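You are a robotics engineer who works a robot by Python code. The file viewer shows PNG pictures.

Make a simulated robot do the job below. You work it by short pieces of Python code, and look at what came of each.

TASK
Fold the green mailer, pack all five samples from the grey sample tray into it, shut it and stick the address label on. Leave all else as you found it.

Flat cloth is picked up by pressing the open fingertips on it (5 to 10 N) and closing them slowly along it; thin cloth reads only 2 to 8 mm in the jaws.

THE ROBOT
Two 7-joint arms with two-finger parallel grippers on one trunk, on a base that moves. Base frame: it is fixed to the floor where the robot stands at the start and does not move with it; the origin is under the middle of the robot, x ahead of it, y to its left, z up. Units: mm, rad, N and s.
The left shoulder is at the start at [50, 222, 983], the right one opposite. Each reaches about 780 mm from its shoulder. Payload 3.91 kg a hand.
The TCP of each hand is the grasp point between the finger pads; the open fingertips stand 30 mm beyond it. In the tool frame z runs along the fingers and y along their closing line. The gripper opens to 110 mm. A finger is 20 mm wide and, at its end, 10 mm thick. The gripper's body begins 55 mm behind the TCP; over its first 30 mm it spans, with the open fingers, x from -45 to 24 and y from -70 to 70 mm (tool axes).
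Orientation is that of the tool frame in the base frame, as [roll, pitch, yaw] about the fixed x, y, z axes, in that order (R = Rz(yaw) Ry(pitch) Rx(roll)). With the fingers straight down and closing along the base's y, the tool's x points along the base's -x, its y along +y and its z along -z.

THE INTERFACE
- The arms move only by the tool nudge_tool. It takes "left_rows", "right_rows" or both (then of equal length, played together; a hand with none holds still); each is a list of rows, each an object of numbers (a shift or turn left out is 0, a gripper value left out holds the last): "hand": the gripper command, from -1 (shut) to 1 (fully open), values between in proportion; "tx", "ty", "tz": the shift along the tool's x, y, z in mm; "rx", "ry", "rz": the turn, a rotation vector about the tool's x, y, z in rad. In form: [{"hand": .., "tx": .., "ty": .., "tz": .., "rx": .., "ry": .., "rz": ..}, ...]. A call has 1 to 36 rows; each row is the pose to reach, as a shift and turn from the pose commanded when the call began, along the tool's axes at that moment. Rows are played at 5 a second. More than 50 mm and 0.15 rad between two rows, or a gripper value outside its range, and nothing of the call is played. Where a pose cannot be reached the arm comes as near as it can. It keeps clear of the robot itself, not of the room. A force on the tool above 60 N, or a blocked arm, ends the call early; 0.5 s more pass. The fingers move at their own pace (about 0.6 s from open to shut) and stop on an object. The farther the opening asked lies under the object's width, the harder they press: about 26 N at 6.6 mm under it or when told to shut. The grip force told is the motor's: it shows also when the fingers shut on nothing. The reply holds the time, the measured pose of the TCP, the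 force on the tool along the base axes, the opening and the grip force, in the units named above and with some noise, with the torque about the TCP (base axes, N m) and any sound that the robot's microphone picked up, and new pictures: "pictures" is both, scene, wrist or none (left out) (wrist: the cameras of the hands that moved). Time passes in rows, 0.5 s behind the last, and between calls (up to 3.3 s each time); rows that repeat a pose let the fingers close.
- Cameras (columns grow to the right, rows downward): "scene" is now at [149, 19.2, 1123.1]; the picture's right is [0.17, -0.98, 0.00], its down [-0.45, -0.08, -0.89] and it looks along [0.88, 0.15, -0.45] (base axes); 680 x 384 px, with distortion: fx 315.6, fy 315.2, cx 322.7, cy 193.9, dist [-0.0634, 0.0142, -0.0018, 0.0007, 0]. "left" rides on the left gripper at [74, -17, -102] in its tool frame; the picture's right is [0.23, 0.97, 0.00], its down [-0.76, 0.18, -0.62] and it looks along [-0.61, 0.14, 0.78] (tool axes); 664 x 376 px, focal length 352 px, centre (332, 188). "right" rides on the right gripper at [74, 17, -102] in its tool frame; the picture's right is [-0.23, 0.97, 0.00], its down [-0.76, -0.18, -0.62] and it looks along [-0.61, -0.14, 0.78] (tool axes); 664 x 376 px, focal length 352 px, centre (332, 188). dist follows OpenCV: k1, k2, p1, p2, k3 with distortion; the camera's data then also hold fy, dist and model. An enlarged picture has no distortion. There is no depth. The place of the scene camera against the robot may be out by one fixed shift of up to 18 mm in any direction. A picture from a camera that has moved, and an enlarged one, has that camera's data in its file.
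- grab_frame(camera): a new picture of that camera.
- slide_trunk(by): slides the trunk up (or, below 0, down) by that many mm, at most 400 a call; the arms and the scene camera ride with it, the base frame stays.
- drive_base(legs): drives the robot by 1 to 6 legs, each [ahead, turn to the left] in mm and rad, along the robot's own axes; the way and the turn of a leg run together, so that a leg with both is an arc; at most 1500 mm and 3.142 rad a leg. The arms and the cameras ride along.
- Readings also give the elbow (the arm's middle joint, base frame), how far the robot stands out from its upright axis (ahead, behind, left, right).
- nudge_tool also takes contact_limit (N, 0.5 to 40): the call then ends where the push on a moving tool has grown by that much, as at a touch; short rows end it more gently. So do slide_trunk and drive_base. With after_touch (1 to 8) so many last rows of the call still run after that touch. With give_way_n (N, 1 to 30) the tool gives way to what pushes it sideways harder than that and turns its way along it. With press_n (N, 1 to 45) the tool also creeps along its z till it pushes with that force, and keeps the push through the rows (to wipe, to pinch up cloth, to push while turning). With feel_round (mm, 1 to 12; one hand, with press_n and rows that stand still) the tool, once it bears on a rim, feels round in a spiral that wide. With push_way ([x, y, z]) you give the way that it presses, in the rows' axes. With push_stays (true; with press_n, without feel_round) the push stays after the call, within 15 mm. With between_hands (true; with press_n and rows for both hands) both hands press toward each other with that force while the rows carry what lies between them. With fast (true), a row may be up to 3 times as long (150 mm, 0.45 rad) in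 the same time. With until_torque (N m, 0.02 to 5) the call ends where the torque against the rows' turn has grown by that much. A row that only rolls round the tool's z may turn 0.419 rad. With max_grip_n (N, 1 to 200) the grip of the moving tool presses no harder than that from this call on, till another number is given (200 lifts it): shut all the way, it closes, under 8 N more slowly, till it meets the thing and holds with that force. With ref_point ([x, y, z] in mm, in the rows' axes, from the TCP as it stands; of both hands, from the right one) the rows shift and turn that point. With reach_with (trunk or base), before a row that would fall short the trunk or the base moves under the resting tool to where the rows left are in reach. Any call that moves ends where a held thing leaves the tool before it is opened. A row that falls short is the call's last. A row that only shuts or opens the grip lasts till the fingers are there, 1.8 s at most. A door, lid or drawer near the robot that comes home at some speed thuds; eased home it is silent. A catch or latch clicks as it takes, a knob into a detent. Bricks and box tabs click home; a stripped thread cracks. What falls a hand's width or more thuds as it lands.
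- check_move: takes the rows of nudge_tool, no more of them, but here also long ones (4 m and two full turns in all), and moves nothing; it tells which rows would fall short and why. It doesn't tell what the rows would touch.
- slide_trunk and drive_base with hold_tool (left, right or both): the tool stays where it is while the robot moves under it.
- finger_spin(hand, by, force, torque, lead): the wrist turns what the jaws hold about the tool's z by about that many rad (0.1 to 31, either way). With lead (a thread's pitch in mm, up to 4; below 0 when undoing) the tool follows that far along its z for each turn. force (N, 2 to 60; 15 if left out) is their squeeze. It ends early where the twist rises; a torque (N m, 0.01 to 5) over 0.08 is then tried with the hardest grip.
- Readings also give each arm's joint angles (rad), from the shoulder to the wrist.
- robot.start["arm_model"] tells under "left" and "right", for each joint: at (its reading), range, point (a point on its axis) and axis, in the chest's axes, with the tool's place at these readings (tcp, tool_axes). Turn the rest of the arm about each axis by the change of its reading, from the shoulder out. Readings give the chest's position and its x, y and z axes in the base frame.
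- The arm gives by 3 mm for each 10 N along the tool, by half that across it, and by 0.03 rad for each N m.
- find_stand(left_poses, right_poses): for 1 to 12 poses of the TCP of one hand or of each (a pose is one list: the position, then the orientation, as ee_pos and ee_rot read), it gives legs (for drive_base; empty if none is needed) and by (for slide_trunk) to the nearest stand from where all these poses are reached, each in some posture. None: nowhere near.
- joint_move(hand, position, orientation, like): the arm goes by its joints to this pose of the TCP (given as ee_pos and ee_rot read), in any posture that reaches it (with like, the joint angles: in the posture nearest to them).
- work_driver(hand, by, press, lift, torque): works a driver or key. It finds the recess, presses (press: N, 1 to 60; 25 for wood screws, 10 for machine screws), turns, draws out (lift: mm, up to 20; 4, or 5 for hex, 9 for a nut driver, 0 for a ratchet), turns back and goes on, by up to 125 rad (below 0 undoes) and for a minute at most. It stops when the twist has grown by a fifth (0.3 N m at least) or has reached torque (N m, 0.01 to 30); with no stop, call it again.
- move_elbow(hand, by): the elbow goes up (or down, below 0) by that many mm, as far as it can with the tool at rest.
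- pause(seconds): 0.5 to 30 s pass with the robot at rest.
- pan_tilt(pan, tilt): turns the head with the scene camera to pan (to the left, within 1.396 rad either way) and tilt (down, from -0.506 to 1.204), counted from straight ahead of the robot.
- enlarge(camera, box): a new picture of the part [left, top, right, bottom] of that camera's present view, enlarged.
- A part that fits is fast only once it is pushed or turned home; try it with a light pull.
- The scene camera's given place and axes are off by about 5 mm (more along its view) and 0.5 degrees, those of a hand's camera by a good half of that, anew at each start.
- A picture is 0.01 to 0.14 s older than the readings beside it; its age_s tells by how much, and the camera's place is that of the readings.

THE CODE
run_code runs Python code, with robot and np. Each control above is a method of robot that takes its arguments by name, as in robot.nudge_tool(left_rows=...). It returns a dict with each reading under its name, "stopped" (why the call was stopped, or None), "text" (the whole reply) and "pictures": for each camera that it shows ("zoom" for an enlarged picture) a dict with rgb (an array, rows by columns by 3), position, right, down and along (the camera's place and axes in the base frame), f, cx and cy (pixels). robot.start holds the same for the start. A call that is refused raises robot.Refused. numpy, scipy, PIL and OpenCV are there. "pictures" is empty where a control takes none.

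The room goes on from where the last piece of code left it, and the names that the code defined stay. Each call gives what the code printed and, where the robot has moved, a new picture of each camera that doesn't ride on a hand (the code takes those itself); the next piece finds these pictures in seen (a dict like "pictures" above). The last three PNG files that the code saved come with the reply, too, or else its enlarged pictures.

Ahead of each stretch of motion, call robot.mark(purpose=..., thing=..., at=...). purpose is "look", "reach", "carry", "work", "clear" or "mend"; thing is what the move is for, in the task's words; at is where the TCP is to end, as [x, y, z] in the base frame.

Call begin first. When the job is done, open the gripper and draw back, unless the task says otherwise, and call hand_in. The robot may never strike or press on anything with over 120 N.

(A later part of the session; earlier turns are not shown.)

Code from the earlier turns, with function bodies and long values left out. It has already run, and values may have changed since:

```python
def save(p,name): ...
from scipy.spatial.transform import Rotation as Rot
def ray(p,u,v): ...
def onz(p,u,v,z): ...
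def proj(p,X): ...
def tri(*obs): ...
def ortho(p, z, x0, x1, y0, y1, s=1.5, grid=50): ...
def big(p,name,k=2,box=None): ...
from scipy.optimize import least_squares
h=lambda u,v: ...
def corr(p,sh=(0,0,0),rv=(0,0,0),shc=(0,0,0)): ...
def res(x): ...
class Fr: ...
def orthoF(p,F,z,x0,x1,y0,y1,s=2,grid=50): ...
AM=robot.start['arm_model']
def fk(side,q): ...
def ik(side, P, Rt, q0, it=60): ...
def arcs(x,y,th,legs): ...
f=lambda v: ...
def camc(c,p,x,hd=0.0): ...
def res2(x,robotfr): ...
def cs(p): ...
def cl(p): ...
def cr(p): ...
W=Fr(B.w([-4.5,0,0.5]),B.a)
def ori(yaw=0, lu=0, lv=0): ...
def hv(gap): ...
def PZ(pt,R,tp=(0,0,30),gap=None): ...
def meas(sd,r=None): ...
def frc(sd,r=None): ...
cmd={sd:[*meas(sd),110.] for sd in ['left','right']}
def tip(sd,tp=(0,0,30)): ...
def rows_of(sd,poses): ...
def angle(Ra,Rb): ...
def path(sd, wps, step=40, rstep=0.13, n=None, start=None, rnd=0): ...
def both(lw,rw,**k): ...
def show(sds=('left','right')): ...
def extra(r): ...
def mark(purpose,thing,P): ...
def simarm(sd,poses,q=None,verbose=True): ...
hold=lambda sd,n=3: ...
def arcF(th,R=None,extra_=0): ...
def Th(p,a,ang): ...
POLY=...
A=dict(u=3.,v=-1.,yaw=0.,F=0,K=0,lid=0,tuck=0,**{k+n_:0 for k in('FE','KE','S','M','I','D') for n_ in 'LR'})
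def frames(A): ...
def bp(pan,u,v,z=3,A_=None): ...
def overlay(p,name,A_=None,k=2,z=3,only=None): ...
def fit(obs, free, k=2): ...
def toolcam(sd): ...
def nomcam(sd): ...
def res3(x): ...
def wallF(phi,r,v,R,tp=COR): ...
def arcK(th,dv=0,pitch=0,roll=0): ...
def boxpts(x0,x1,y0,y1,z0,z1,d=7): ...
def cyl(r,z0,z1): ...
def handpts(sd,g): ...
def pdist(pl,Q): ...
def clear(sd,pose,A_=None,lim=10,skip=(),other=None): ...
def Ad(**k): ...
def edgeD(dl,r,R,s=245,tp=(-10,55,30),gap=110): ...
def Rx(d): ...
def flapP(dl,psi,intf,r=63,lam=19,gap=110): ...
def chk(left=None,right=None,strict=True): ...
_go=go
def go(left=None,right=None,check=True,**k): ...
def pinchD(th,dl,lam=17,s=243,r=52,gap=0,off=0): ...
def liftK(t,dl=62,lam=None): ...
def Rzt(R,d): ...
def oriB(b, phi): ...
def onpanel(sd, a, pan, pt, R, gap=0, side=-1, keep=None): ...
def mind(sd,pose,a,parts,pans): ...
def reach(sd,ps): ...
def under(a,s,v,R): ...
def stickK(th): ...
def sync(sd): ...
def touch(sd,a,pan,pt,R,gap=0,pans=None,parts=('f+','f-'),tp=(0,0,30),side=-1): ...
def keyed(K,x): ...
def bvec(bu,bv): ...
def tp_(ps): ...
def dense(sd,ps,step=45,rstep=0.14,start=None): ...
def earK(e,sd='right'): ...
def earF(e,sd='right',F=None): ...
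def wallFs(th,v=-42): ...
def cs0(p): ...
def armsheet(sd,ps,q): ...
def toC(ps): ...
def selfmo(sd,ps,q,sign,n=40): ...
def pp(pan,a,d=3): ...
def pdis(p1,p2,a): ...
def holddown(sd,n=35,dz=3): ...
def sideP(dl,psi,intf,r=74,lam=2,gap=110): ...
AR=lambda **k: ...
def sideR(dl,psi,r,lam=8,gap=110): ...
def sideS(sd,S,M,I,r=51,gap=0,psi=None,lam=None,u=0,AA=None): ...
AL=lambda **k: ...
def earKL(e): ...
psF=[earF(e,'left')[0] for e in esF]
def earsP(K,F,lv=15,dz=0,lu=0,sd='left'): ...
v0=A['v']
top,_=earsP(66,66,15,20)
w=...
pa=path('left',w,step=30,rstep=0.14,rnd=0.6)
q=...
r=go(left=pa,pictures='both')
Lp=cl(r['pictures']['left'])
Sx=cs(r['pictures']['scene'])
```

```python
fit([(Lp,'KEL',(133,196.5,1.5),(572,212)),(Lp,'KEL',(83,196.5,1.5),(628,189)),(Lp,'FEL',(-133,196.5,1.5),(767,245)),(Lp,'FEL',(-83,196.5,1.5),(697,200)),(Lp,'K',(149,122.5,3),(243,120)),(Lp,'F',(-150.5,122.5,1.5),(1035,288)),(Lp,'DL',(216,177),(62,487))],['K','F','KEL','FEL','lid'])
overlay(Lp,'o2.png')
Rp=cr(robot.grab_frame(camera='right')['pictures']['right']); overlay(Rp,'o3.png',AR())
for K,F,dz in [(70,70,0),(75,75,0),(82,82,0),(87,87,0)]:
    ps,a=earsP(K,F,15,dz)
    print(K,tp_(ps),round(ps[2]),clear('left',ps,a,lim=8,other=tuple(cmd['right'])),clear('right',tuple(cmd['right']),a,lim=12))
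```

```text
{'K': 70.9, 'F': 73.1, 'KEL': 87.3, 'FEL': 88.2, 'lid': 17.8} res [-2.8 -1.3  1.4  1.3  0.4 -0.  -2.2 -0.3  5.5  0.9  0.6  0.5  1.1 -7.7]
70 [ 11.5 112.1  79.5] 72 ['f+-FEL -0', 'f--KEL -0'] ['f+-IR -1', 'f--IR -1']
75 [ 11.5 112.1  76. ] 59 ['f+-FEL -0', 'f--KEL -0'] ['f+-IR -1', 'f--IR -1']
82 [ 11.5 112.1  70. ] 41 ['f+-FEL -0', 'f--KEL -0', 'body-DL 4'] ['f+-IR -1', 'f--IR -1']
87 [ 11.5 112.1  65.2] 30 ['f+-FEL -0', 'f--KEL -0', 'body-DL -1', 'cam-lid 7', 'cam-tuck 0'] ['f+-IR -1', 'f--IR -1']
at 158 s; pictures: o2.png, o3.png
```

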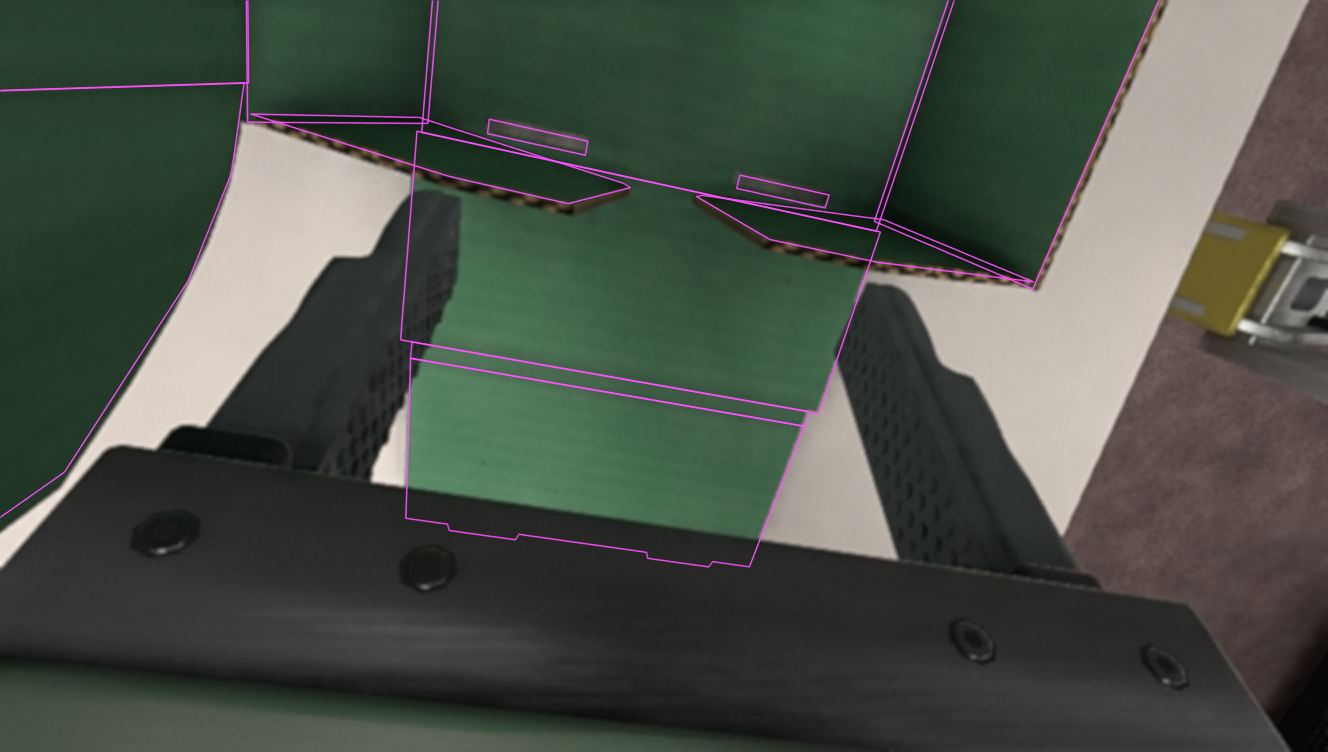

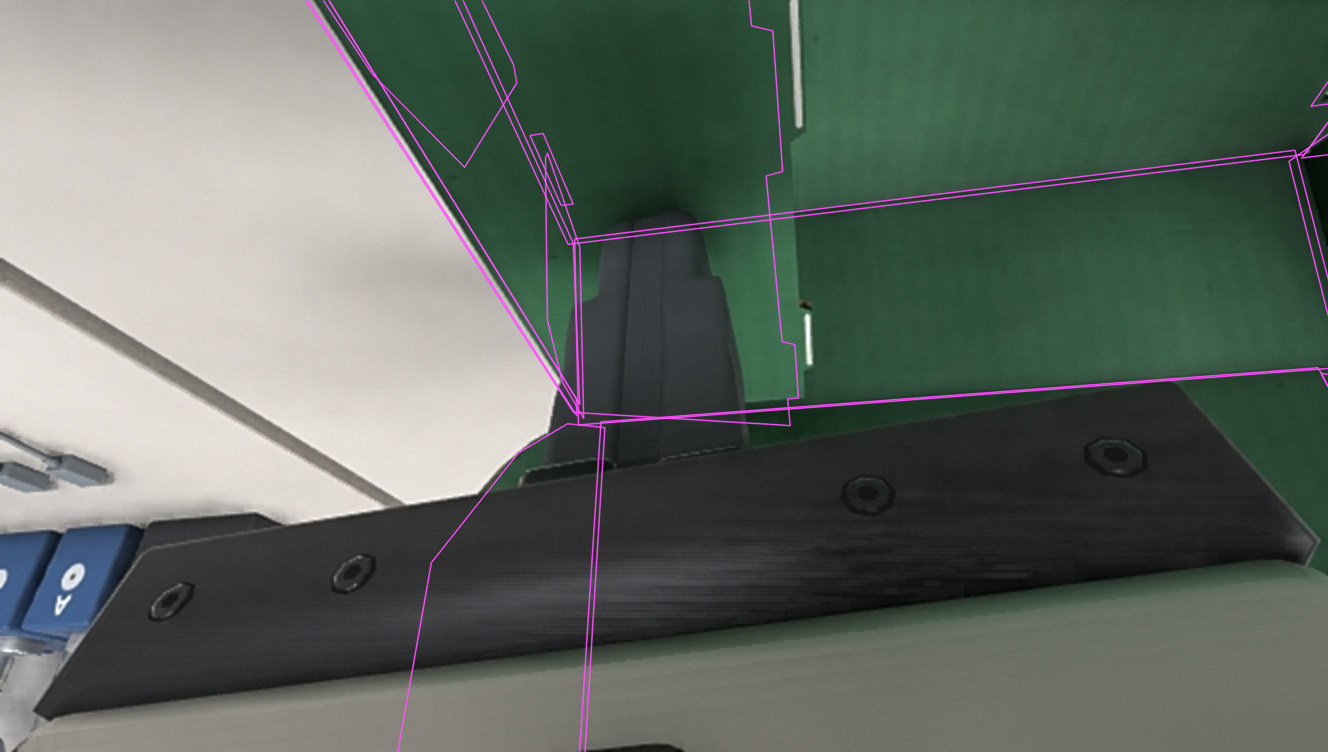

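```python
sync('left')
def earsP(K,F,lv=15,dz=0,lu=0,sd='left',yw=90):
    n_='L' if sd=='left' else 'R'; s_=1 if sd=='left' else -1
    a=Ad(K=K,F=F); pk=bp('KE'+n_,139,s_*184.5,1.5,a); pf=bp('FE'+n_,-139,s_*184.5,1.5,a)
    c=(pk+pf)/2; g=np.linalg.norm((pk-pf)[:2])-10
    return PZ(c+[0,0,dz],ori(s_*yw+a['yaw'],lu,s_*lv),gap=g),a
L_=[earsP(71,71,15,10,yw=89)[0],earsP(71,71,15,1,yw=88)[0],earsP(72.5,72.5,15,-1.5,yw=88)[0],earsP(76,76,16,-2,yw=86)[0],earsP(80,80,17,-2.5,yw=84)[0],earsP(84,84,18,-3,yw=82)[0],earsP(87.5,87.5,18,-3,yw=81)[0]]
L_[0]=(L_[0][0],L_[0][1],L_[1][2])
L_+= [L_[-1]]*2
P,R,g=cmd['right']; R_=[(P+[0,0,min(3,1.5*i)],R,g) for i in range(1,len(L_)+1)]
print([round(p[2]) for p in L_])
mark('work','both left ears of the mailer',L_[-1][0])
r=go(left=L_,right=R_,pictures='both')
Lp=cl(r['pictures']['left']); Sx=cs(r['pictures']['scene']); Rp=cr(r['pictures']['right'])
a=Ad(K=87,F=87)
overlay(Sx,'o1.png',a); overlay(Lp,'o2.png',a); big(Rp,'o3.png')
```

```text
[69, 69, 65, 56, 46, 36, 29, 29, 29]
t 159.6 stopped: None []
 left: tip [ 11.8 109.4  68. ] cmd-meas [-0.1  2.6 -6.3] ang 0.6 F [-0.9  0.6 16.1] gap 26.7 grip 0.0 elbow [-136.3  417.1  345.2]
 right: tip [  6.7 -88.3  88. ] cmd-meas [-0.8  2.2  1.6] ang 0.2 F [-0.6 -1.4  1.4] gap 0.0 grip 18.7 elbow [-107.  -351.7  256.2]
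at 160 s; pictures: scene, o1.png, o2.png, o3.png
```

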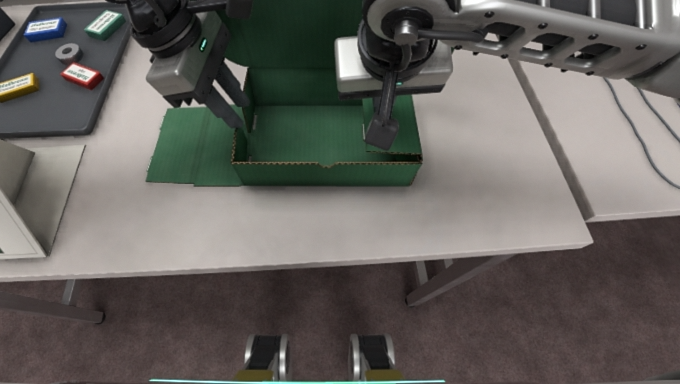

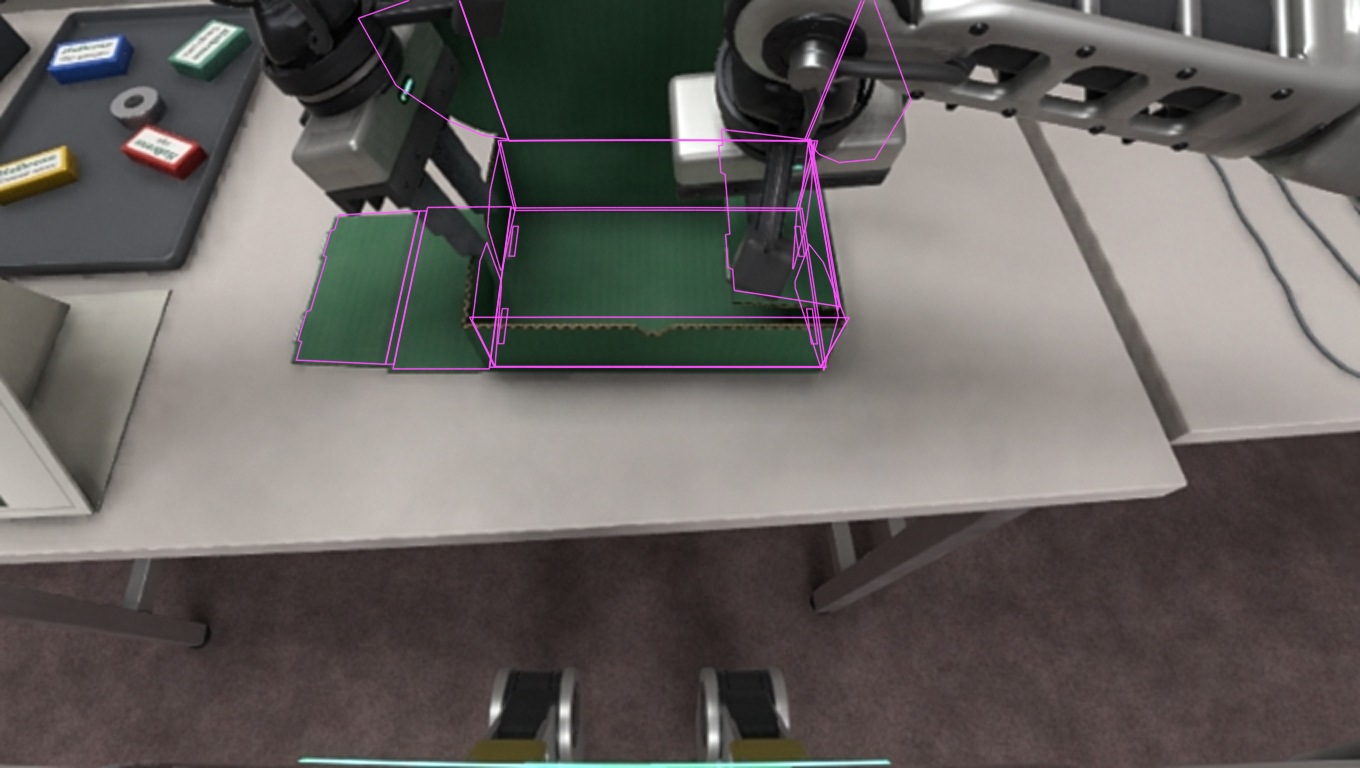

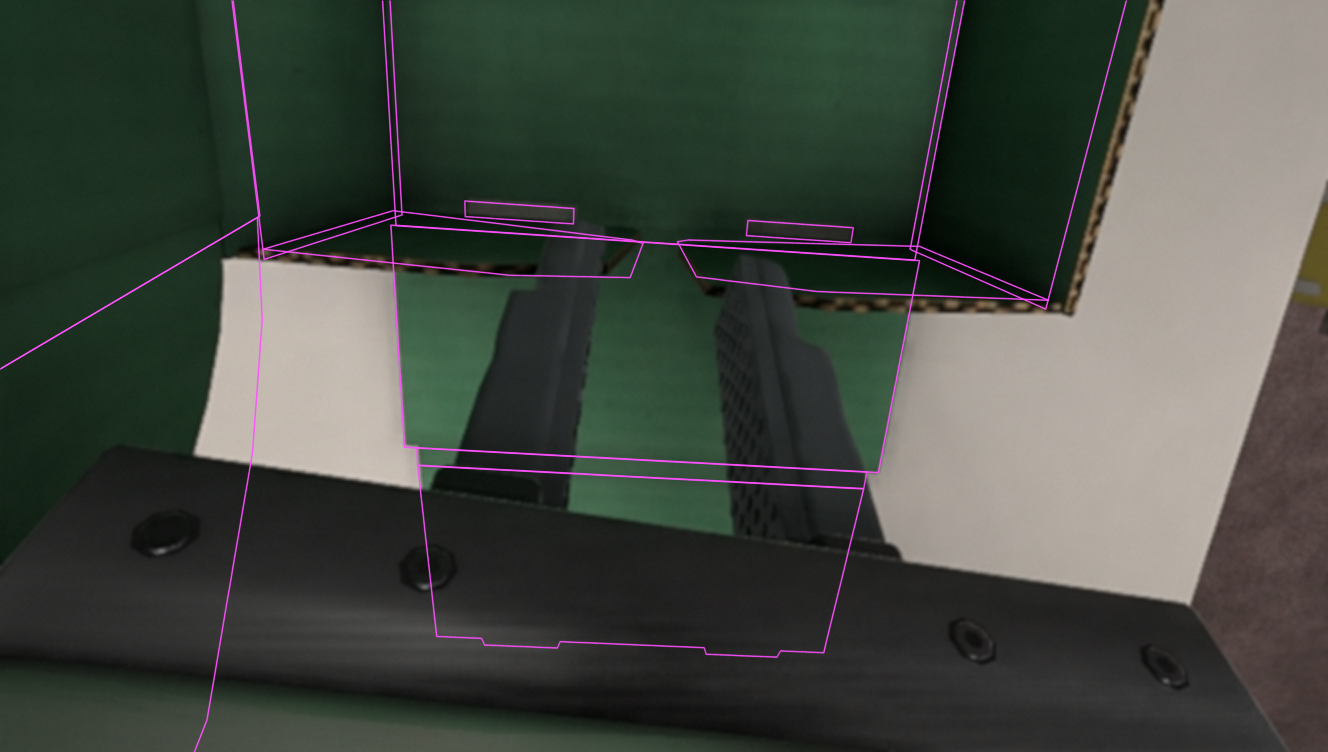

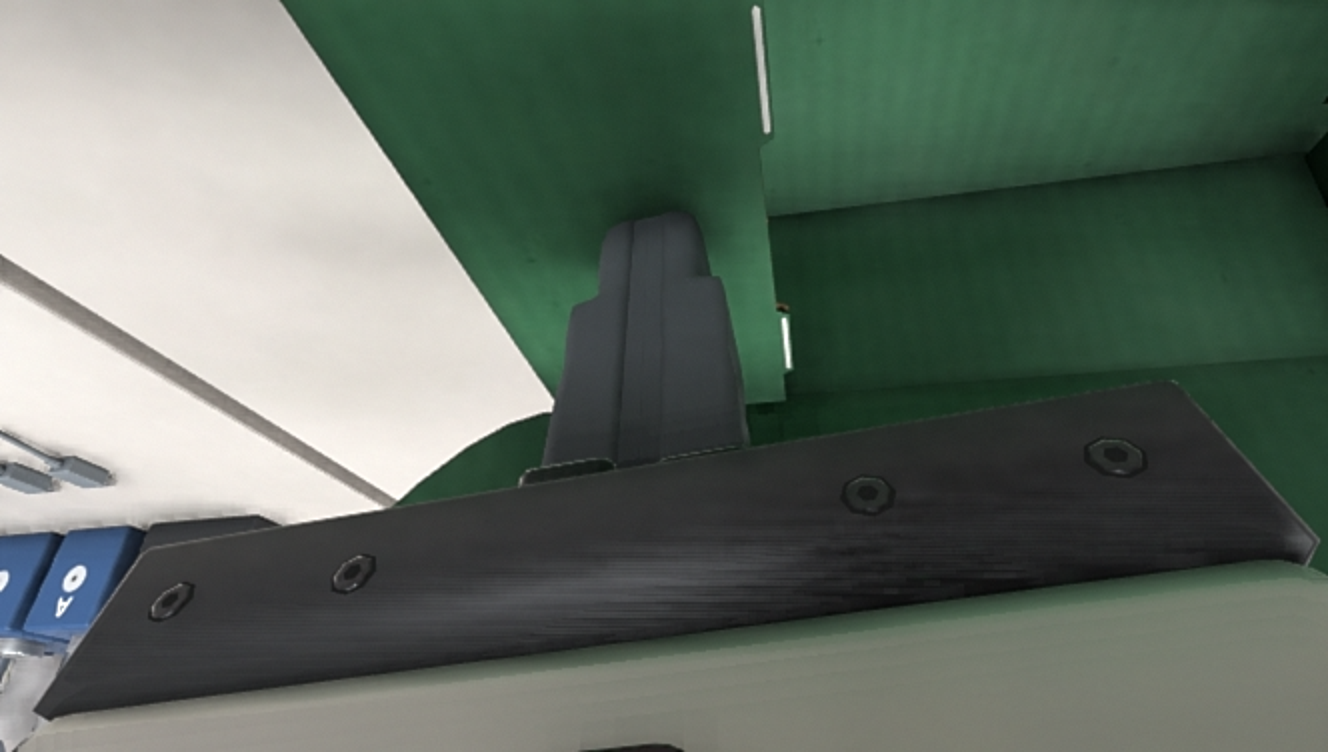

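```python
fit([(Lp,'K',(149,122.5,3),(224,256)),(Lp,'F',(-150.5,122.5,1.5),(1072,314)),(Lp,'DL',(177,153),(200,430))],['K','F','lid'])
AL0=dict(A)
def lineres(p,a,pan,q1,q2,pxs):
    e=[proj(p,W.w(bp(pan,*q,A_=a))) for q in (q1,q2)]; d=e[1]-e[0]; d/=np.linalg.norm(d)
    return [float(np.cross(d,np.array(h(*x))-e[0])) for x in pxs]
def fitg(a0,free,pts=(),lines=(),prior=None):
    x0=np.array([a0[f] for f in free],float); pw=np.array([(prior or {}).get(f,1e-3) for f in free])
    def rs(x):
        a=dict(a0); a.update(zip(free,x))
        o=[proj(p,W.w(bp(pan,*pt,A_=a)))-np.array(h(*px)) for p,pan,pt,px in pts]+[lineres(p,a,pan,q1,q2,pxs) for p,pan,q1,q2,pxs in lines]
        return np.concatenate(o+[(x-x0)*pw])
    s=least_squares(rs,x0); a=dict(a0); a.update(zip(free,map(float,s.x)))
    print({f:round(a[f],1) for f in free},'res',np.round(s.fun[:-len(free)],1)); return a
import warnings; warnings.filterwarnings('ignore')
B=fitg(Ad(SR=90,IR=78,u=6,v=-14),['u','v','yaw','SR','IR'],
 pts=[(Rp,'IR',(72.5,-275.5,0),(786,401)),(Rp,'IR',(55,-278.5,0),(790,368)),(Rp,'IR',(-28,-278.5,0),(766,132)),(Rp,'IR',(-55,-278.5,0),(753,7)),(Rp,'base',(76,120.5,3),(1305,153))],
 lines=[(Rp,'MR',(-76,-205,0),(76,-205,0),[(280,0),(553,398)]),(Rp,'base',(76,-100,3),(76,100,3),[(768,216)])])
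overlay(Rp,'o3.png',B)
print(pdist(POLY['IR'],np.array([(np.linalg.inv(frames(B)['IR'])@np.r_[tip('right'),1])[:3]])),(np.linalg.inv(frames(B)['IR'])@np.r_[tip('right'),1])[:3])
```

```text
{'K': 78.6, 'F': 83.3, 'lid': 27.7} res [-1.8 -1.6  0.1 -2.1  0.6  7.6]
{'u': 13.0, 'v': -12.9, 'yaw': 0.1, 'SR': 92.6, 'IR': 88.7} res [-0.4 -0.7  1.1  0.5  1.9  3.1  1.7 -3.3 -0.1  0.1 -3.7 -2.  -2.6]
[6.7] [  -6.5 -251.3   -6.7]
at 160 s; pictures: o3.png
```

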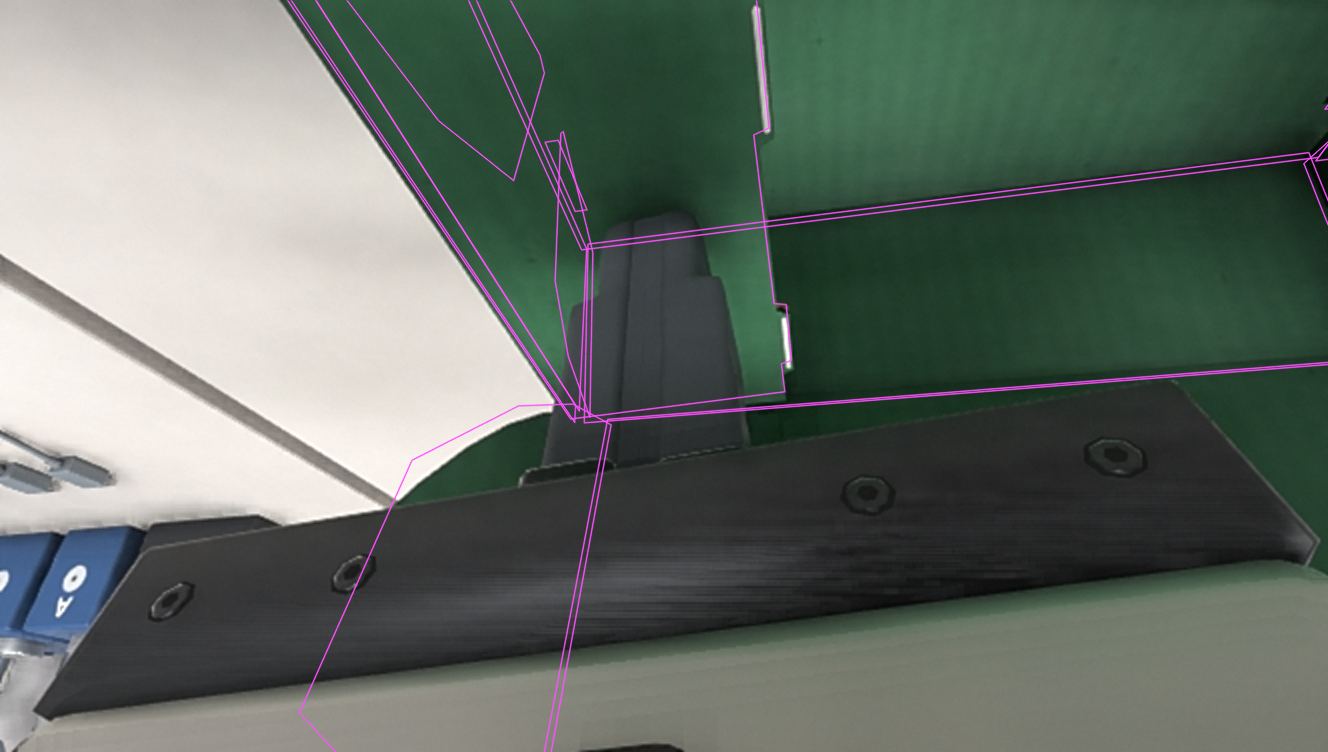

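```python
A.update(K=80,F=83,lid=17,SR=92,IR=85)
B.update(K=87,F=87,lid=17,SR=91,IR=85,u=11.5,v=-14.5,yaw=0)
def pinchW(sd,a0,S,M,I,r,out,psi,lam,u=0,dz=0):
    # inner finger's pad edge on the inner wall at r from its crease; outer pad 'out' mm outside the side wall
    s_=1 if sd=='right' else -1; n_='R' if sd=='right' else 'L'
    a=dict(a0); a.update({'S'+n_:S,'M'+n_:M,'I'+n_:I})
    Rz=Rot.from_euler('z',a['yaw'],degrees=True).as_matrix(); R=Rz@Rx(s_*psi)@ori(0,-lam,0)
    c=bp('I'+n_,u,-s_*(205+r),0,a); o=bp('S'+n_,u,-s_*190,0,a)
    g=abs((Rz.T@(c-o))[1])+out
    return PZ(c+[0,0,dz],R,(8,s_*g/2,30),g),a
keys=[(90,0,91,-32,-7),(90,0,93,-8,-8),(90,0,96,14,-8),(90,0,108,12,-5),(90,0,120,7,-2),(90,3,130,3,0),(90,15,130,1,0),(90,35,122,0,0),(90,55,111,0,0),(90,72,108,0,0)]
q=None
for S,M,I,out,psi in keys:
    ps,a=pinchW('right',B,S,M,I,46,out,psi,20,u=-8); q=simarm('right',[ps],q,verbose=False)
    print(S+M+I,tp_(ps),round(ps[2],1),round(reach('right',ps)),clear('right',ps,a,lim=10,other=tuple(cmd['left'])),np.round(q,2))
print(tp_(cmd['right']))
```

```text
181 [  11.  -101.3   85.4] 15.5 337 ['f+-IR -1', 'f--IR 1', 'body-DR 5'] [ 1.3  0.5 -1.4  2.  -2.1  1.8 -1.7]
183 [  11.  -113.2   85.5] 39.5 334 ['f+-IR -1', 'f--SR 10', 'f--MR 3', 'f--IR 3', 'body-DR 4'] [ 1.3  0.6 -1.4  2.1 -2.1  1.8 -1.8]
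186 [  11.  -124.1   84.7] 61.4 330 ['f+-IR -1', 'body-DR 6'] [ 1.3  0.6 -1.4  2.1 -2.1  1.8 -1.8]
198 [  11.  -124.3   73.5] 57.7 327 ['f+-IR -1', 'body-DR 7'] [ 1.3  0.7 -1.4  2.1 -2.1  1.7 -1.8]
210 [  11.  -123.8   62.9] 49.1 325 ['f+-IR -1', 'f--SR 7', 'f--MR 6', 'f--IR 6', 'body-DR 4'] [ 1.2  0.7 -1.4  2.1 -2.2  1.6 -1.8]
223 [  11.  -124.7   53.5] 39.5 324 ['f+-IR -1', 'f--SR 3', 'f--MR 3', 'f--IR 3', 'body-DR 1'] [ 1.2  0.7 -1.4  2.1 -2.2  1.6 -1.8]
235 [  11.  -126.6   46.7] 31.8 325 ['f+-IR -0', 'f--SR 1', 'f--MR 1', 'f--IR 3', 'body-DR 0'] [ 1.2  0.7 -1.4  2.1 -2.2  1.6 -1.8]
247 [  11.  -129.2   40.8] 24.6 326 ['f+-FER 6', 'f+-KER 6', 'f+-IR -0', 'f--SR -0', 'f--MR 0', 'f--IR 4', 'body-DR -1'] [ 1.2  0.7 -1.4  2.1 -2.2  1.5 -1.8]
256 [  11.  -131.8   36.7] 19.4 326 ['f+-FER 1', 'f+-KER 1', 'f+-IR -0', 'f--SR -0', 'f--MR 0', 'f--IR 5', 'body-DR -1'] [ 1.2  0.7 -1.4  2.1 -2.2  1.5 -1.8]
270 [  11.  -136.9   33.2] 9.2 325 ['f+-FER -1', 'f+-KER 0', 'f+-SR 6', 'f+-MR 0', 'f+-IR -0', 'f--SR -0', 'f--MR 0', 'f--IR 6', 'body-DR -0'] [ 1.2  0.8 -1.4  2.1 -2.2  1.5 -1.8]
[  6.  -86.2  89.7]
at 160 s; pictures: none, as the robot has not moved
```

```python
sync('right')
P,R,g=cmd['left']
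L_=[(P+[0,0,-2.5],R,23),(P+[0,0,-5],R,18),(P+[0,0,-7],R,14)]
R_=[pinchW('right',B,S,M,I,46,out,psi,lam,u=-13)[0] for (S,M,I,out,psi),lam in zip([(90,0,88,-42,-3),(90,0,90,-30,-5),(90,0,92,-14,-7),(90,0,94,2,-8),(90,0,97,14,-8),(90,0,108,12,-5),(90,0,120,7,-2)],[20,20.5,21,21.5,22,22,22])]
R_.append(R_[-1])
print([(tp_(p).round(1).tolist(),round(p[2])) for p in R_])
mark('work','right inner wall of the mailer',R_[-1][0])
r=go(left=L_,right=R_,pictures='both')
Lp=cl(r['pictures']['left']); Sx=cs(r['pictures']['scene']); Rp=cr(r['pictures']['right'])
a=dict(B); a.update(SR=90,IR=120)
overlay(Sx,'o1.png',a); overlay(Lp,'o2.png',Ad(K=87,F=87)); overlay(Rp,'o3.png',a)
```

```text
[([6.0, -96.6, 87.0], 5), ([6.0, -102.5, 86.1], 18), ([6.0, -110.3, 85.8], 34), ([5.9, -118.1, 85.6], 49), ([5.9, -124.1, 84.1], 61), ([5.9, -124.3, 73.7], 58), ([5.9, -123.8, 63.2], 49), ([5.9, -123.8, 63.2], 49)]
Traceback (most recent call last):
  File "code107", line 8, in <module>
    r=go(left=L_,right=R_,pictures='both')
  File "code47", line 14, in go
    if check: chk(left,right)
              ~~~^^^^^^^^^^^^
  File "code47", line 6, in chk
    t=robot.check_move(**a)['text']
      ~~~~~~~~~~~~~~~~^^^^^
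Refused: give rows for one hand, or as many for the one as for the other
at 160 s; pictures: none, as the robot has not moved
```

```python
def pad(a,b):
    n=max(len(a),len(b)); return list(a)+[a[-1]]*(n-len(a)),list(b)+[b[-1]]*(n-len(b))
def go(left=None,right=None,check=True,**k):
    if left is not None and right is not None: left,right=pad(left,right)
    if check: chk(left,right)
    r=_go(left,right,**k)
    if 'out of reach' in r['text']:
        for sd in('left','right'):
            if sd+' hand out of reach' in r['text']: sync(sd)
    return r
R_=[pinchW('right',B,S,M,I,51,out,psi,lam,u=-13)[0] for (S,M,I,out,psi),lam in zip([(90,0,87,-46,-3),(90,0,89,-32,-5),(90,0,91,-16,-7),(90,0,93,1,-8),(90,0,96,14,-8),(90,0,108,12,-5),(90,0,120,7,-2)],[20,20.5,21,21.5,22,22,22])]
R_.append(R_[-1])
mark('work','right inner wall of the mailer',R_[-1][0])
r=go(left=L_,right=R_,pictures='both')
Lp=cl(r['pictures']['left']); Sx=cs(r['pictures']['scene']); Rp=cr(r['pictures']['right'])
a=dict(B); a.update(SR=90,IR=120)
overlay(Sx,'o1.png',a); overlay(Lp,'o2.png',Ad(K=87,F=87)); overlay(Rp,'o3.png',a)
```

```text
t 161.5 stopped: None []
 left: tip [ 11.3 109.4  60.2] cmd-meas [ 0.5  2.3 -5.4] ang 1.0 F [-1.5 -0.9 18.1] gap 11.5 grip 0.1 elbow [-138.9  417.9  342. ]
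 right: tip [   6.2 -121.8   61.5] cmd-meas [-0.2  0.1 -0.8] ang 0.2 F [-0.3  0.7  2.4] gap 53.6 grip 0.1 elbow [-139.7 -397.   245.1]
at 162 s; pictures: scene, o1.png, o2.png, o3.png
```

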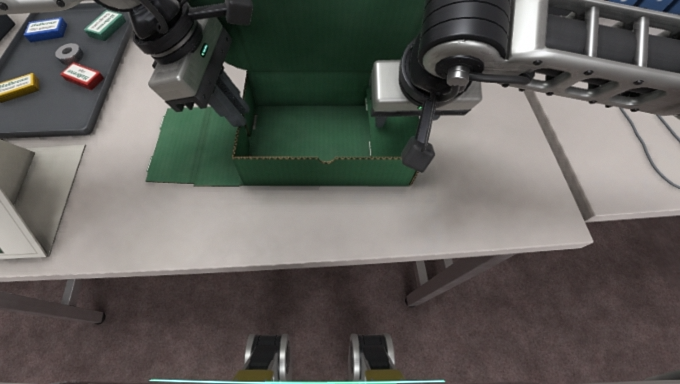

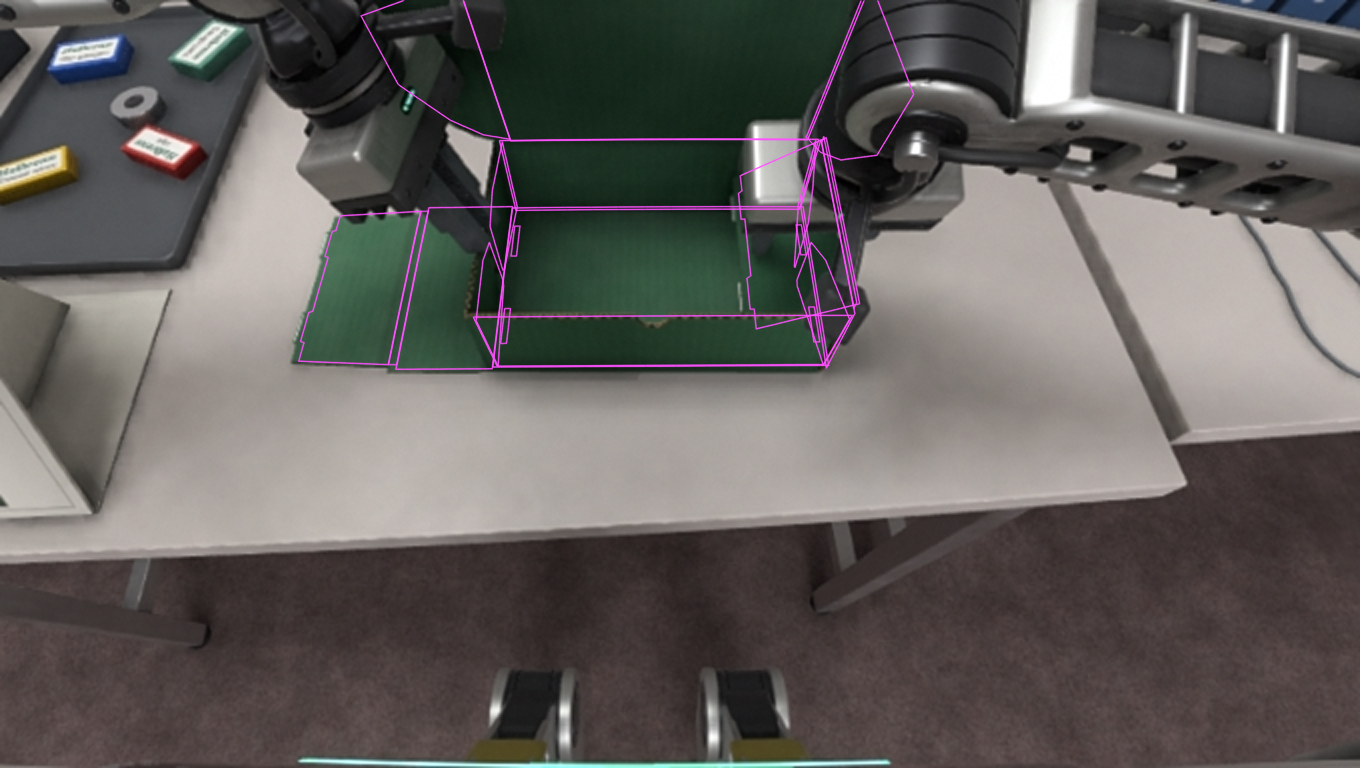

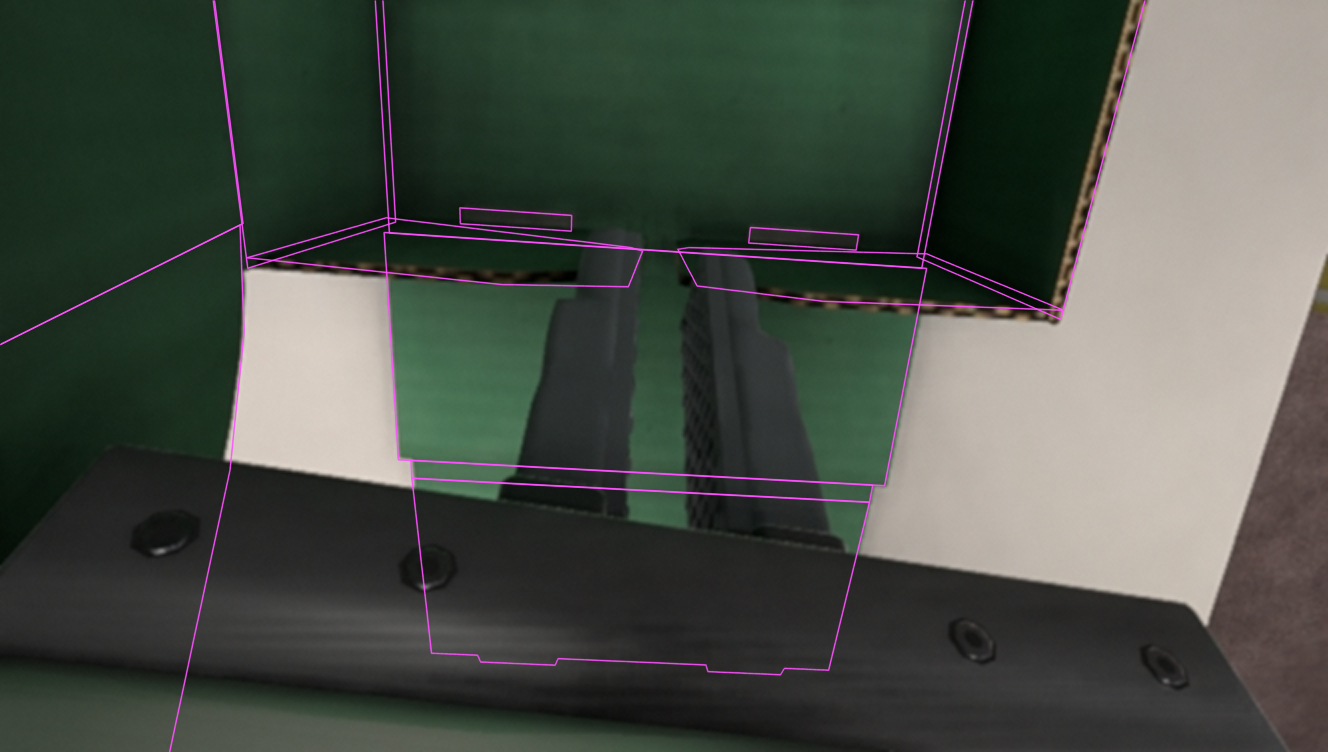

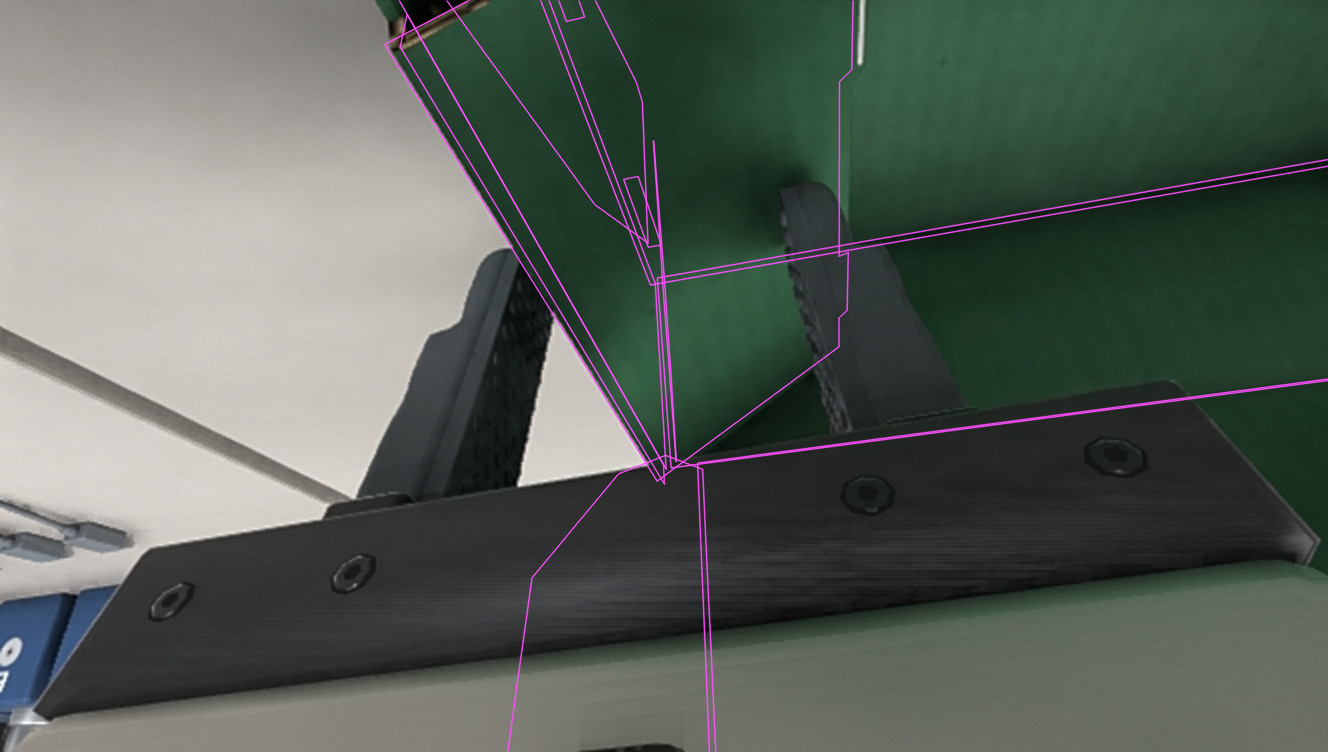

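```python
B.update(v=-13.5)
R_=[pinchW('right',B,S,M,I,51,out,psi,22,u=-13)[0] for S,M,I,out,psi in [(90,3,128,3,0),(90,13,128,1,0),(90,28,123,0,0),(90,45,115,0,0),(90,60,109,0,0),(90,72,108,-1,0)]]
R_+= [R_[-1]]*2
print([(tp_(p).round(1).tolist(),round(p[2],1)) for p in R_])
mark('work','right inner wall of the mailer',R_[-1][0])
r=go(right=R_,pictures='both')
Sx=cs(r['pictures']['scene']); Rp=cr(r['pictures']['right']); Lp=cl(robot.grab_frame(camera='left')['pictures']['left'])
a=dict(B); a.update(SR=90,MR=72,IR=108,KER=90,FER=90)
overlay(Rp,'o3.png',a); big(Rp,'o2.png')
print(r['text'])
```

```text
[([5.9, -121.3, 51.7], np.float64(44.3)), ([5.9, -122.9, 45.1], np.float64(37.2)), ([5.9, -125.2, 39.4], np.float64(30.6)), ([5.9, -128.0, 34.7], np.float64(24.9)), ([5.9, -131.3, 31.0], np.float64(18.3)), ([5.9, -135.4, 28.5], np.float64(8.2)), ([5.9, -135.4, 28.5], np.float64(8.2)), ([5.9, -135.4, 28.5], np.float64(8.2))]
t 163.2 stopped: None []
 left: tip [ 11.3 109.9  60. ] cmd-meas [ 0.5  1.8 -5.2] ang 1.1 F [-0.7 -0.8 17. ] gap 11.5 grip 0.0 elbow [-139.9  419.6  339.9]
 right: tip [   6.7 -134.5   32.3] cmd-meas [-0.7 -0.7 -3.8] ang 0.5 F [-0.4  2.2 10. ] gap 10.5 grip 11.0 elbow [-152.6 -414.   239.6]
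time: 163.2
left_ee_pos: [723.1, 101.5, 947.4]
left_ee_rot: [-3.076, -0.323, -1.432]
left_contact_force: [-0.4, -1.0, 17.0]
left_mean force: [-0.21, -0.61, 17.49]
left_wrist_torque: [-0.12, -0.14, 0.01]
left_finger_gap: 11.5
left_grasp_force: 0.0
left_joint angles: [1.658, 0.777, -1.874, 1.861, -1.41, 1.031, -0.719]
left_elbow: [488.0, 341.2, 1198.9]
right_ee_pos: [785.8, -145.5, 919.1]
right_ee_rot: [3.133, 0.388, -2.834]
right_contact_force: [-1.1, 2.0, 10.0]
right_mean force: [-0.9, 0.5, 11.2]
right_wrist_torque: [0.07, -0.02, -0.04]
right_finger_gap: 10.5
right_grasp_force: 11.0
right_joint angles: [1.159, 0.759, -1.45, 2.142, -2.286, 1.503, -1.773]
right_elbow: [730.0, -456.6, 1098.6]
right joints allow a turn about the tool's z of: [5.411, -1.745]
trunk travel left (down, up): [-429.0, 54.0]
robot x, y, heading: [352.9, -143.0, 0.308]
stands out: [484.0, 293.0, 485.0, 474.0]
chest position: [352.2, -142.3, 1185.7]
chest axes: [[0.9531, 0.3027, 0.0021], [-0.3027, 0.9531, 0.0], [-0.002, -0.0007, 1.0]]
head pan, tilt: [0.0, 1.098]
at 163 s; pictures: scene, o3.png, o2.png
```

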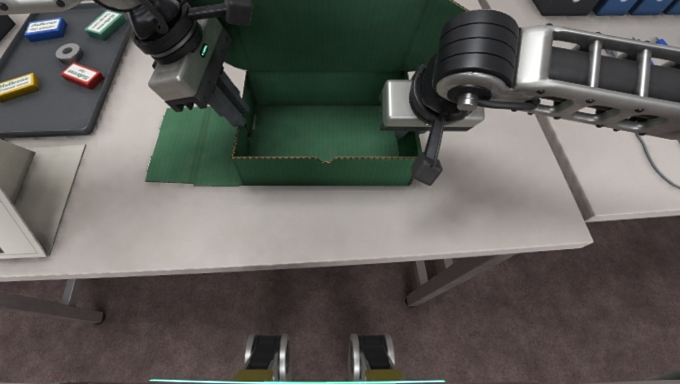

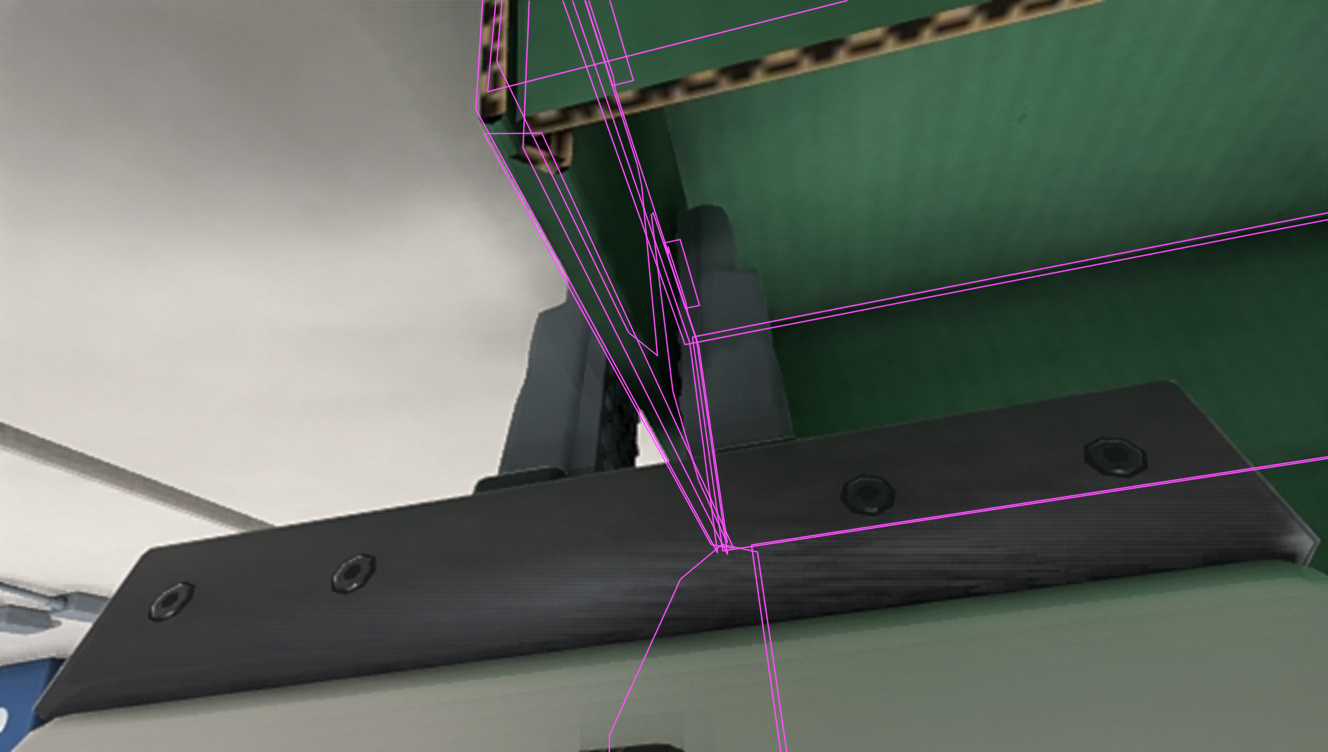

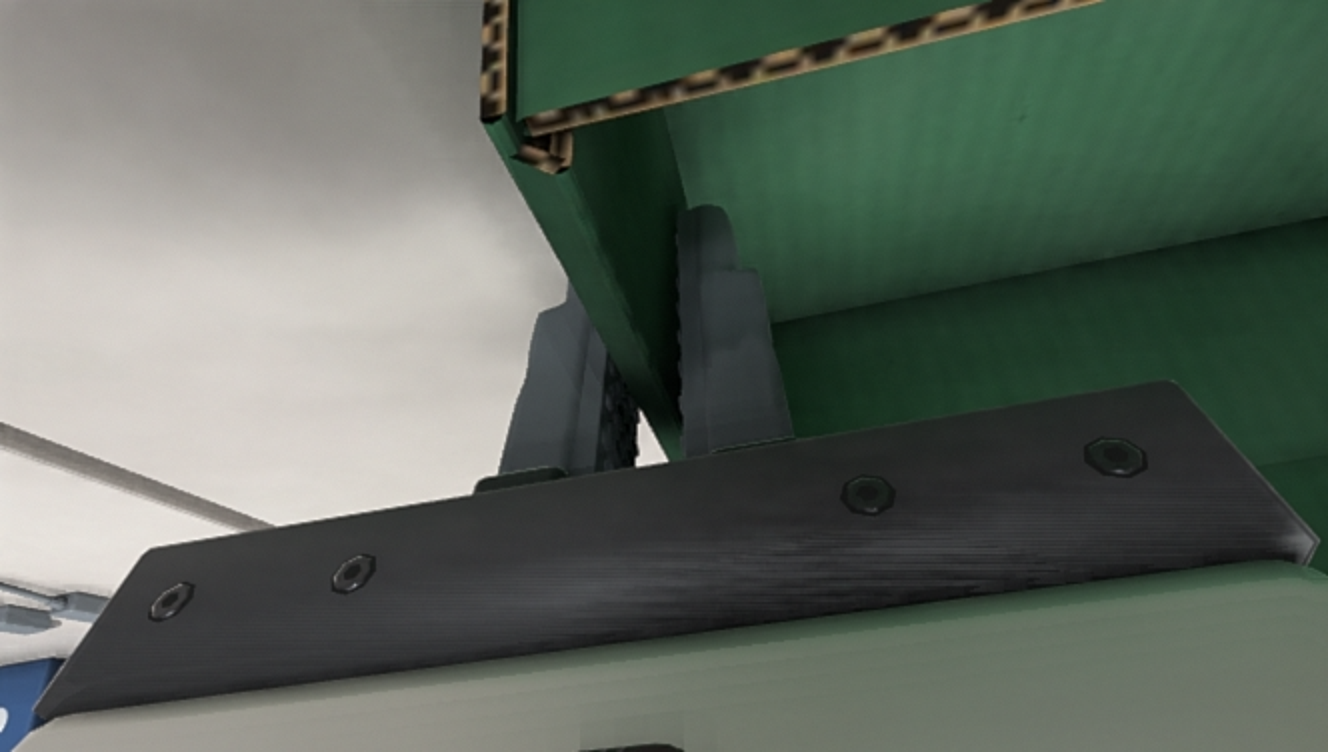

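```python
P,R,g=cmd['right']
R_=[(P+[0,-0.5,3.5],R,3),(P+[0,-1,3.5],R,0),(P+[0,-1,3.5],R,0)]
mark('work','right inner wall of the mailer',R_[-1][0])
r=go(right=R_,pictures='wrist')
print([l for l in r['text'].split('\n') if 'sound' in l or 'click' in l or 'hear' in l], [k for k in r.keys()])
Rp=cr(r['pictures']['right'])
overlay(Rp,'o3.png',a); big(Rp,'o2.png')
```

```text
t 163.9 stopped: None []
 left: tip [ 11.1 109.6  62. ] cmd-meas [ 0.6  2.  -7.2] ang 1.0 F [-1.5 -0.5 18.6] gap 11.4 grip 0.0 elbow [-139.   418.4  339.2]
 right: tip [   6.6 -134.5   32.4] cmd-meas [-0.6 -2.  -0.4] ang 0.3 F [1.8 4.  0.6] gap 8.7 grip 22.3 elbow [-154.2 -413.   237.2]
[] ['stopped', 'text', 'time', 'left_ee_pos', 'left_ee_rot', 'left_contact_force', 'left_wrist_torque', 'left_finger_gap', 'left_grasp_force', 'left_joint angles', 'left_elbow', 'right_ee_pos', 'right_ee_rot', 'right_contact_force', 'right_wrist_torque', 'right_finger_gap', 'right_grasp_force', 'right_joint angles', 'right_elbow', "right joints allow a turn about the tool's z of", 'trunk travel left (down, up)', 'robot x, y, heading', 'stands out', 'chest position', 'chest axes', 'head pan, tilt', 'pictures']
at 164 s; pictures: scene, o3.png, o2.png
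```

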